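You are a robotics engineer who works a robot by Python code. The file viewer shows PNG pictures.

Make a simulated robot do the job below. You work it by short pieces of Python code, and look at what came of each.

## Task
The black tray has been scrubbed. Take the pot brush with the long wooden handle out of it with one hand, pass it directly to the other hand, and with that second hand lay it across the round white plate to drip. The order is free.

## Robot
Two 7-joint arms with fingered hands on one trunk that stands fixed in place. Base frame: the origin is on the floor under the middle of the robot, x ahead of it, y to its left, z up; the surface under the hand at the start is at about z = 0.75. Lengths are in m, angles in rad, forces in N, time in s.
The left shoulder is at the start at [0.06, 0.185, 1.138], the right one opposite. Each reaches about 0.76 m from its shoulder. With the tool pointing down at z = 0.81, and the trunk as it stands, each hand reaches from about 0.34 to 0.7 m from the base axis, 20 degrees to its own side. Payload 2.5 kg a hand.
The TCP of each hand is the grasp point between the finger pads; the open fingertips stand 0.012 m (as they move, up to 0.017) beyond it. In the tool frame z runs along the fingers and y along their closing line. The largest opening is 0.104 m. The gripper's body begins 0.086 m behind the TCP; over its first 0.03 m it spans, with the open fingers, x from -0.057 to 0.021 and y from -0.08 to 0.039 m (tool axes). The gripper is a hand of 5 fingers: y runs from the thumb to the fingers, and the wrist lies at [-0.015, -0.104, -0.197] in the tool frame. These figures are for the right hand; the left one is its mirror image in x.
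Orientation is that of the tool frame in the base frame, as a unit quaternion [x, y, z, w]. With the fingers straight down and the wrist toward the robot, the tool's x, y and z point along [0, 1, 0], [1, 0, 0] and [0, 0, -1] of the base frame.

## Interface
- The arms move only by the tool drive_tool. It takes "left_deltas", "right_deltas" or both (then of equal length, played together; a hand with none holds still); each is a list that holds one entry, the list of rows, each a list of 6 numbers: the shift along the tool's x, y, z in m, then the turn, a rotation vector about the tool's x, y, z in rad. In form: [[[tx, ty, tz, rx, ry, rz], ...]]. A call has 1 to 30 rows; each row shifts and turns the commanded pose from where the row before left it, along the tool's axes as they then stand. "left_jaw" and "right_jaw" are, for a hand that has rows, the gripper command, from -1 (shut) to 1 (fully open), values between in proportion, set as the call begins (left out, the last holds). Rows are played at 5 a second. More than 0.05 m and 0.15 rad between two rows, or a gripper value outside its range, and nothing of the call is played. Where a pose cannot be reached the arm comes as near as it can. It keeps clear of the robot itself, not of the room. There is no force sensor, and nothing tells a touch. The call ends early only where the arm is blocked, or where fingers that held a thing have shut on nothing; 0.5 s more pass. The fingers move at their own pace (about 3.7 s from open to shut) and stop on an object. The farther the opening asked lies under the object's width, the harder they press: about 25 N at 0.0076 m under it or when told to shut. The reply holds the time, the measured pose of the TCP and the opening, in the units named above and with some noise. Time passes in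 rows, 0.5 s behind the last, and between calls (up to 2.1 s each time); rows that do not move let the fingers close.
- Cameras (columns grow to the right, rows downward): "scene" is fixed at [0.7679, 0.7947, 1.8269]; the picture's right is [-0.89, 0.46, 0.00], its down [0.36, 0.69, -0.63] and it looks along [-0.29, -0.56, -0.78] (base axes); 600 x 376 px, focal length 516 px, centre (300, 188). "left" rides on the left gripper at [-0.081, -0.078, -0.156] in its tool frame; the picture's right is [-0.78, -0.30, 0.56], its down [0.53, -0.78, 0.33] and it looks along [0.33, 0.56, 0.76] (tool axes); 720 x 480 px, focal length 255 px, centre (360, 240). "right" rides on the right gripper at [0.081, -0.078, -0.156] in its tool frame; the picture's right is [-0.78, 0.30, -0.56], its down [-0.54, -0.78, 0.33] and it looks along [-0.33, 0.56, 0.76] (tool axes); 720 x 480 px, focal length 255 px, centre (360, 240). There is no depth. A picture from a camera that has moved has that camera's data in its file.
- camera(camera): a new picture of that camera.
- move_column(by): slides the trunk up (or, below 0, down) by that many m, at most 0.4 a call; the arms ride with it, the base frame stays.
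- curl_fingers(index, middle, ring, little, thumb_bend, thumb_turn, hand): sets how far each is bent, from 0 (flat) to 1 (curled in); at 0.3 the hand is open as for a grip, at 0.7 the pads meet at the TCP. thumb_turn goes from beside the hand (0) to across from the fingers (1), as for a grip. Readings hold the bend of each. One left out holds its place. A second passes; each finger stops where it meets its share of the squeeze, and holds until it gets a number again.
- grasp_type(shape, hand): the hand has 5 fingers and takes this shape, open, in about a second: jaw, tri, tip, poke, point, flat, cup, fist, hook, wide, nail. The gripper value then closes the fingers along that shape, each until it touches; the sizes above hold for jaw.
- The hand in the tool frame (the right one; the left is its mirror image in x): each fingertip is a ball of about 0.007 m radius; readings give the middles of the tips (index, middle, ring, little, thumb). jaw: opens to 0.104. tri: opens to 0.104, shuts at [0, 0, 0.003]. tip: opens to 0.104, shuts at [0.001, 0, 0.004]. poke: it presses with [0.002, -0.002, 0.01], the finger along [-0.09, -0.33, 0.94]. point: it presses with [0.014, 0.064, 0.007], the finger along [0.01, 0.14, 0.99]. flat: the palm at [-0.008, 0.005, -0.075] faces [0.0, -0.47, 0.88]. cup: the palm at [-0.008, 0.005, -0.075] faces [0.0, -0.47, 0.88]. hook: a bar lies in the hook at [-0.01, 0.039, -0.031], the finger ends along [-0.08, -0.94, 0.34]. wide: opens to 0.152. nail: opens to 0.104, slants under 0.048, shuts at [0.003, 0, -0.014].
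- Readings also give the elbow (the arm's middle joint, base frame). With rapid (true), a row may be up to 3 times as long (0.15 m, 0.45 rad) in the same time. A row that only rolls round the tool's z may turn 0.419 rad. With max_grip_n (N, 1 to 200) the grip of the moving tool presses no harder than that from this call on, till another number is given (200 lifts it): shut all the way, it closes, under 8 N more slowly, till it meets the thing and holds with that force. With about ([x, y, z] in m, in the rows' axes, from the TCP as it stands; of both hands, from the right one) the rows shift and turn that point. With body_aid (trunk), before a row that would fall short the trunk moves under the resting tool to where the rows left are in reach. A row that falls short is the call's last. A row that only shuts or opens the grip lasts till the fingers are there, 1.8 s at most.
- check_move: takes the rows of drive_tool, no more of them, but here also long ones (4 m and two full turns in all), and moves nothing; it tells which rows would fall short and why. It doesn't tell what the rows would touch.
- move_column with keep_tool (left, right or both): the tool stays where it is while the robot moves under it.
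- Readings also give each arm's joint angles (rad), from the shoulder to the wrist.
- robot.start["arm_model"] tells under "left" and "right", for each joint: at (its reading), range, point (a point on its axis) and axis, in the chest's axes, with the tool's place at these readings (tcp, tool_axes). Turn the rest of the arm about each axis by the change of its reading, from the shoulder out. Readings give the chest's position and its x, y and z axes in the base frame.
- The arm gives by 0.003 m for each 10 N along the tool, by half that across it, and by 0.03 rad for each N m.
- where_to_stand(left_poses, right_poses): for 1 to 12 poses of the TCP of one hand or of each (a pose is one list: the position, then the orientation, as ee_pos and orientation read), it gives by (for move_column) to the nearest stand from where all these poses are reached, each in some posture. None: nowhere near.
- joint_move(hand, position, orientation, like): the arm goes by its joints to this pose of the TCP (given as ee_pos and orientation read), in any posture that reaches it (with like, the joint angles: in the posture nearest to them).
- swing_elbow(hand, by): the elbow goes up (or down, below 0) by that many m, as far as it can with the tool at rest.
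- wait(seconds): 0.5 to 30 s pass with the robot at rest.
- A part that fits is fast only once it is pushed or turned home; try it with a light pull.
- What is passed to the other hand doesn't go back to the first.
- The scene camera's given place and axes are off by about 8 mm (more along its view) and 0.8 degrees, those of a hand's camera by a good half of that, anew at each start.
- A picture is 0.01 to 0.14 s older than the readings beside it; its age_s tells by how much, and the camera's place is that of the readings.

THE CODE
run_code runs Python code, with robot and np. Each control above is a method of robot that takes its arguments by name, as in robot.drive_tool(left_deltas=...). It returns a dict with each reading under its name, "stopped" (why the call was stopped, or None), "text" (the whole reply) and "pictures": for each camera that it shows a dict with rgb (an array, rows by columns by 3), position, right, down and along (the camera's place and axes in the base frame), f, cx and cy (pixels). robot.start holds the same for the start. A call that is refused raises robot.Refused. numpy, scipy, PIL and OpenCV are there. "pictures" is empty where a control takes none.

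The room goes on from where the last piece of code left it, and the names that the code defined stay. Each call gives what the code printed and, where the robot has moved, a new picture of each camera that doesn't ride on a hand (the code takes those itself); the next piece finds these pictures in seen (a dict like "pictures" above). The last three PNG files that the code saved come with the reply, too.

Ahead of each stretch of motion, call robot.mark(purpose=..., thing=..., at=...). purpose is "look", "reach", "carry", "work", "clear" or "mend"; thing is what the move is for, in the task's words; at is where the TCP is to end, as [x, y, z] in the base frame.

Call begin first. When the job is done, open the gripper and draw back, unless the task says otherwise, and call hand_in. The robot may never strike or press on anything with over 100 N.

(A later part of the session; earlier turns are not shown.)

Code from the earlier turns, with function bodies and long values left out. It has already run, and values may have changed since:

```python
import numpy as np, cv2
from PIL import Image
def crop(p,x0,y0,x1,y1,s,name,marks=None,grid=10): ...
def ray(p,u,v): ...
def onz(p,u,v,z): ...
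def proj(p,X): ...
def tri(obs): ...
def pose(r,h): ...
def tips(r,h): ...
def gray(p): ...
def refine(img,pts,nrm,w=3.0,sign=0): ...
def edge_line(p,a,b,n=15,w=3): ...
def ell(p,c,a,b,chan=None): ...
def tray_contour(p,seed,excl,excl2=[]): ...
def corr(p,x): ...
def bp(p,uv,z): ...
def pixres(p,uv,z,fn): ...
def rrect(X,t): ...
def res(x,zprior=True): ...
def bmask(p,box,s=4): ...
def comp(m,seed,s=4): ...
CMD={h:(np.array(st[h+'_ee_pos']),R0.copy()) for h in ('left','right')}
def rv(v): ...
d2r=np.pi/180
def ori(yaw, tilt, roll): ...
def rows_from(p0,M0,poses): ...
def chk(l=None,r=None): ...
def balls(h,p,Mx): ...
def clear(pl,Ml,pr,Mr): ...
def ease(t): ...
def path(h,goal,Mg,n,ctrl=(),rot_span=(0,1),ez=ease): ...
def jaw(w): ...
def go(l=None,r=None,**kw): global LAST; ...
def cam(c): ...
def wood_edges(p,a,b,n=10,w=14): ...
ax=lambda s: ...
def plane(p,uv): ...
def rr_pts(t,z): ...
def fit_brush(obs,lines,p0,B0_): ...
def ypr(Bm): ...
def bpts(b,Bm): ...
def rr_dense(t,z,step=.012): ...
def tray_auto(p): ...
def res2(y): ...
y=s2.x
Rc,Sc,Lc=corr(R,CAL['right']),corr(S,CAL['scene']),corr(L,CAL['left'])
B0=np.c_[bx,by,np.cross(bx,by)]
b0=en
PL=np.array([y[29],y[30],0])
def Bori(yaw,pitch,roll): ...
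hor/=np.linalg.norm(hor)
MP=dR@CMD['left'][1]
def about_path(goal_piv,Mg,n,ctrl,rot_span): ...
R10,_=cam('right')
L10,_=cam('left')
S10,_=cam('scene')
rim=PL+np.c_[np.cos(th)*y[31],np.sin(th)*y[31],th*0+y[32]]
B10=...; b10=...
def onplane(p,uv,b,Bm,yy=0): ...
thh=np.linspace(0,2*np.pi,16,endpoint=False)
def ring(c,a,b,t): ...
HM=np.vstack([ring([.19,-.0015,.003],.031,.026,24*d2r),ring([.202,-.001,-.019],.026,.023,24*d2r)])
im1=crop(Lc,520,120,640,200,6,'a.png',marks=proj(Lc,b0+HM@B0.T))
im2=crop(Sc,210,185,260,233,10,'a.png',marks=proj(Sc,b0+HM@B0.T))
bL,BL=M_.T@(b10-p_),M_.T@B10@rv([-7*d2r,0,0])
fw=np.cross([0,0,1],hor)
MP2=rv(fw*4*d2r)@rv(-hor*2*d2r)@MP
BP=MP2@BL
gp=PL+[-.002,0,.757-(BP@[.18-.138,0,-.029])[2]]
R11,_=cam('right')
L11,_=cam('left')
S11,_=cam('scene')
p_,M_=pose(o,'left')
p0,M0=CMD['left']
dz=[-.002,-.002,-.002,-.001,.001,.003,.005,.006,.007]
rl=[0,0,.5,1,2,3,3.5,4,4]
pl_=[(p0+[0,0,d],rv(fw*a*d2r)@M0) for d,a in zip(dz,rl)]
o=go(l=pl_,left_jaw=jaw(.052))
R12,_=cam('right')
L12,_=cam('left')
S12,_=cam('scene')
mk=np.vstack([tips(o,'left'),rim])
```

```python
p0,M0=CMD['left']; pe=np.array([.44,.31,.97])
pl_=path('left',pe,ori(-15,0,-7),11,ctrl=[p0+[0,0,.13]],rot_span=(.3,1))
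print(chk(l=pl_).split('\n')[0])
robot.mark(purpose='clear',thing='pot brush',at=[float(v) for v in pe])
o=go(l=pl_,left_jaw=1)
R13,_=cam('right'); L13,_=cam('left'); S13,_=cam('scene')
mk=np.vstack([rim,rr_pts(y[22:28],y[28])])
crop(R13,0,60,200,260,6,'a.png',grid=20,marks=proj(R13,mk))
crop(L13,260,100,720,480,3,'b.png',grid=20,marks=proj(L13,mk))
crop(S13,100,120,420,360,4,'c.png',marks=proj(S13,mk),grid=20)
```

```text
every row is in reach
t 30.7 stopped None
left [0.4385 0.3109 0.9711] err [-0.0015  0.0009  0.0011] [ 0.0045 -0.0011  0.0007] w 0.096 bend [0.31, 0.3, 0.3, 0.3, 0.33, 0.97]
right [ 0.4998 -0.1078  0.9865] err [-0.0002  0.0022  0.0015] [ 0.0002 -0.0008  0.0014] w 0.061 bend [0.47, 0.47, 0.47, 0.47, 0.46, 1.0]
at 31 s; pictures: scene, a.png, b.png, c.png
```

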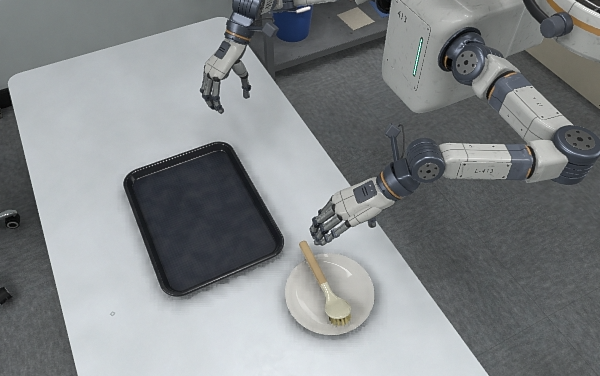

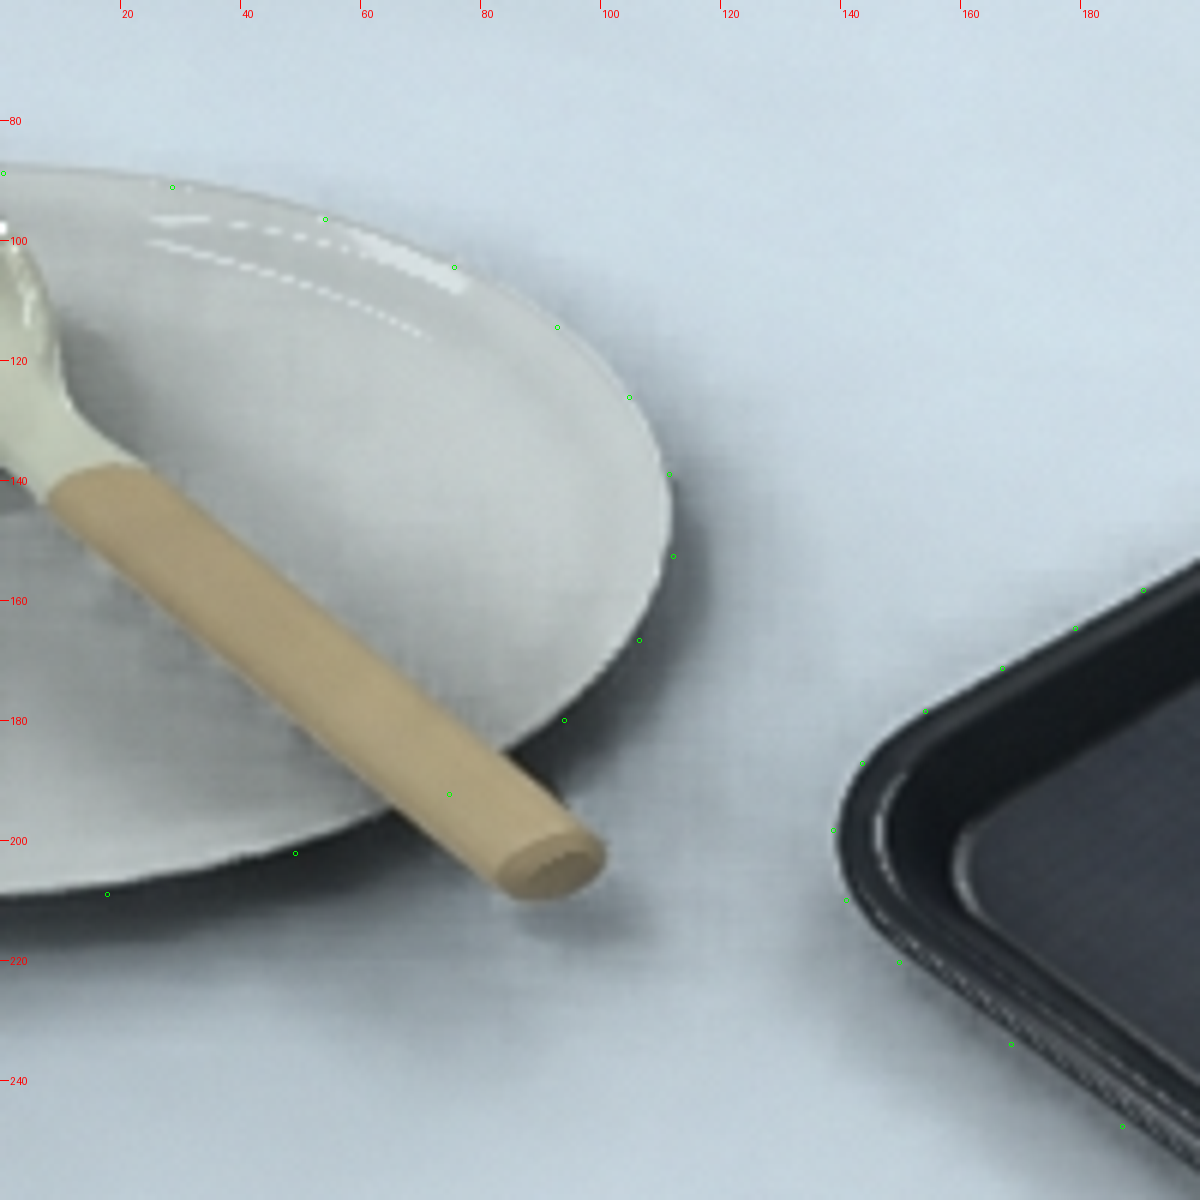

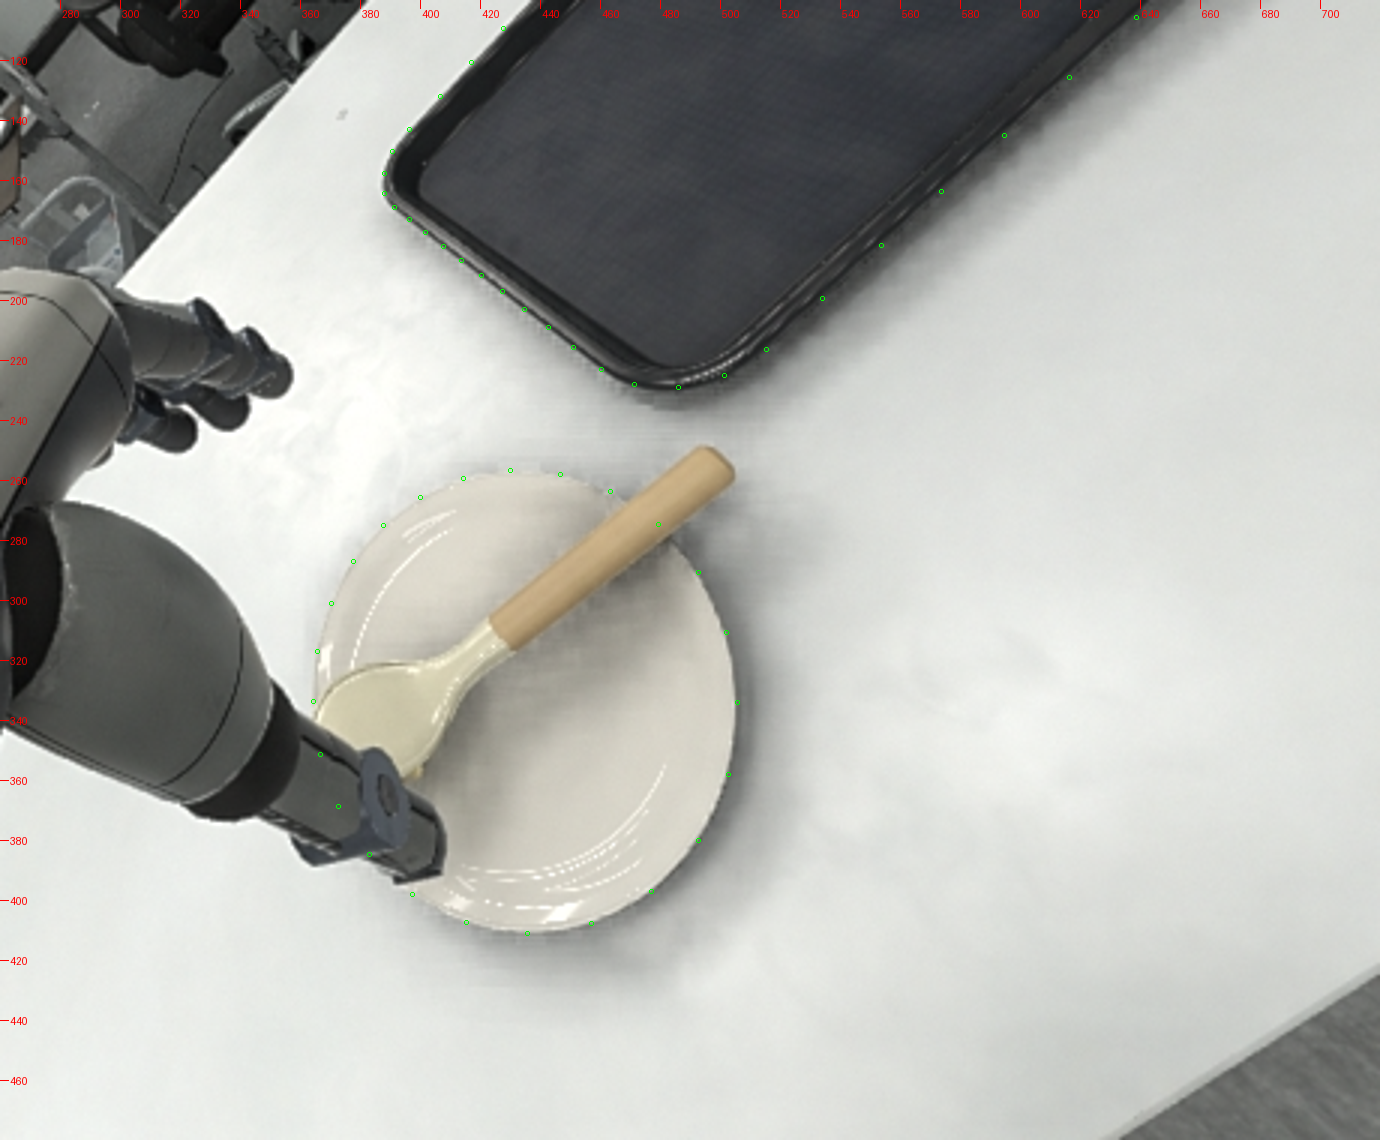

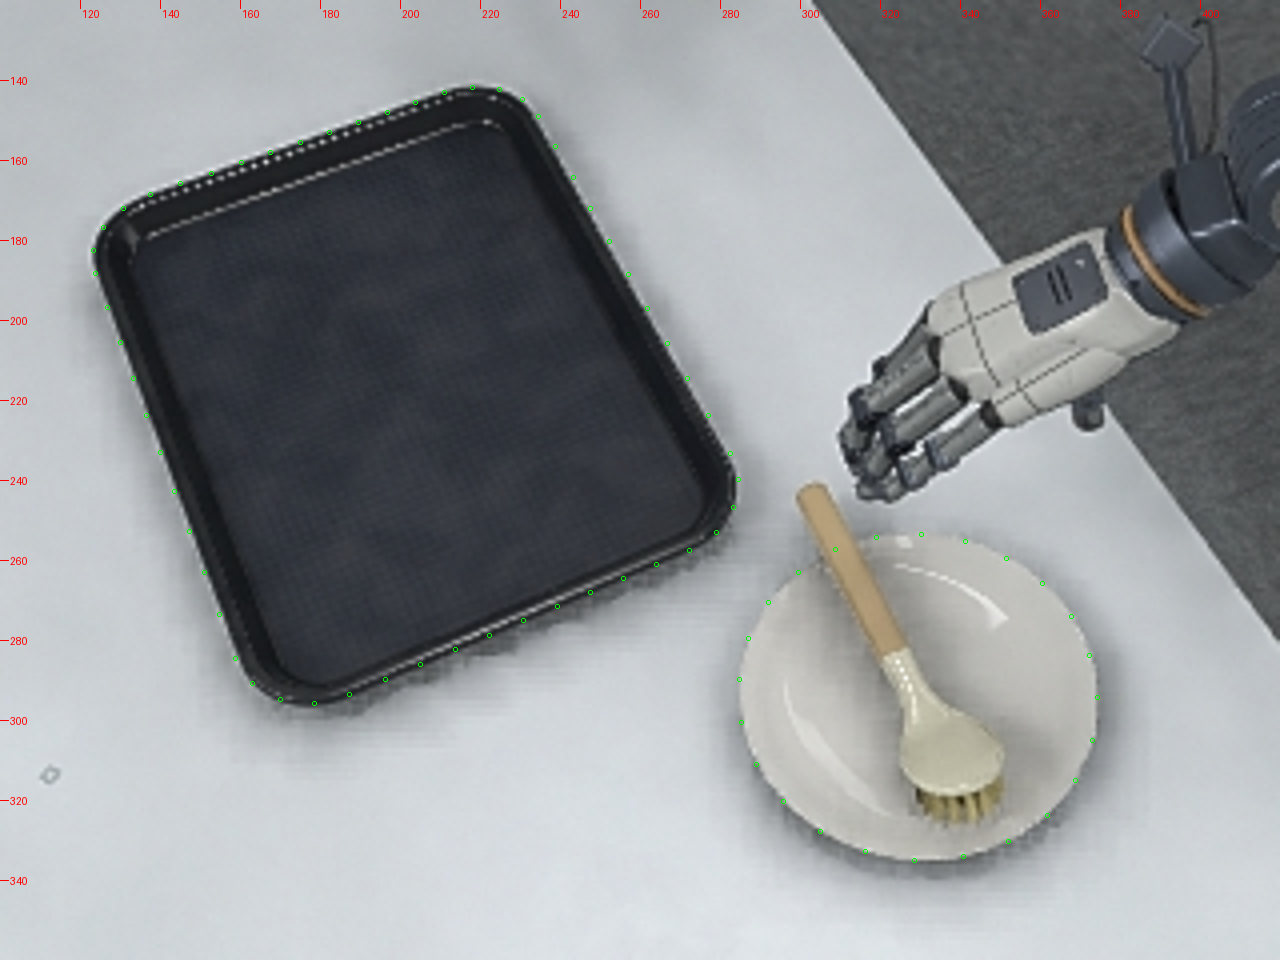

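Request:
hand_in()

```text
Handed in.
```

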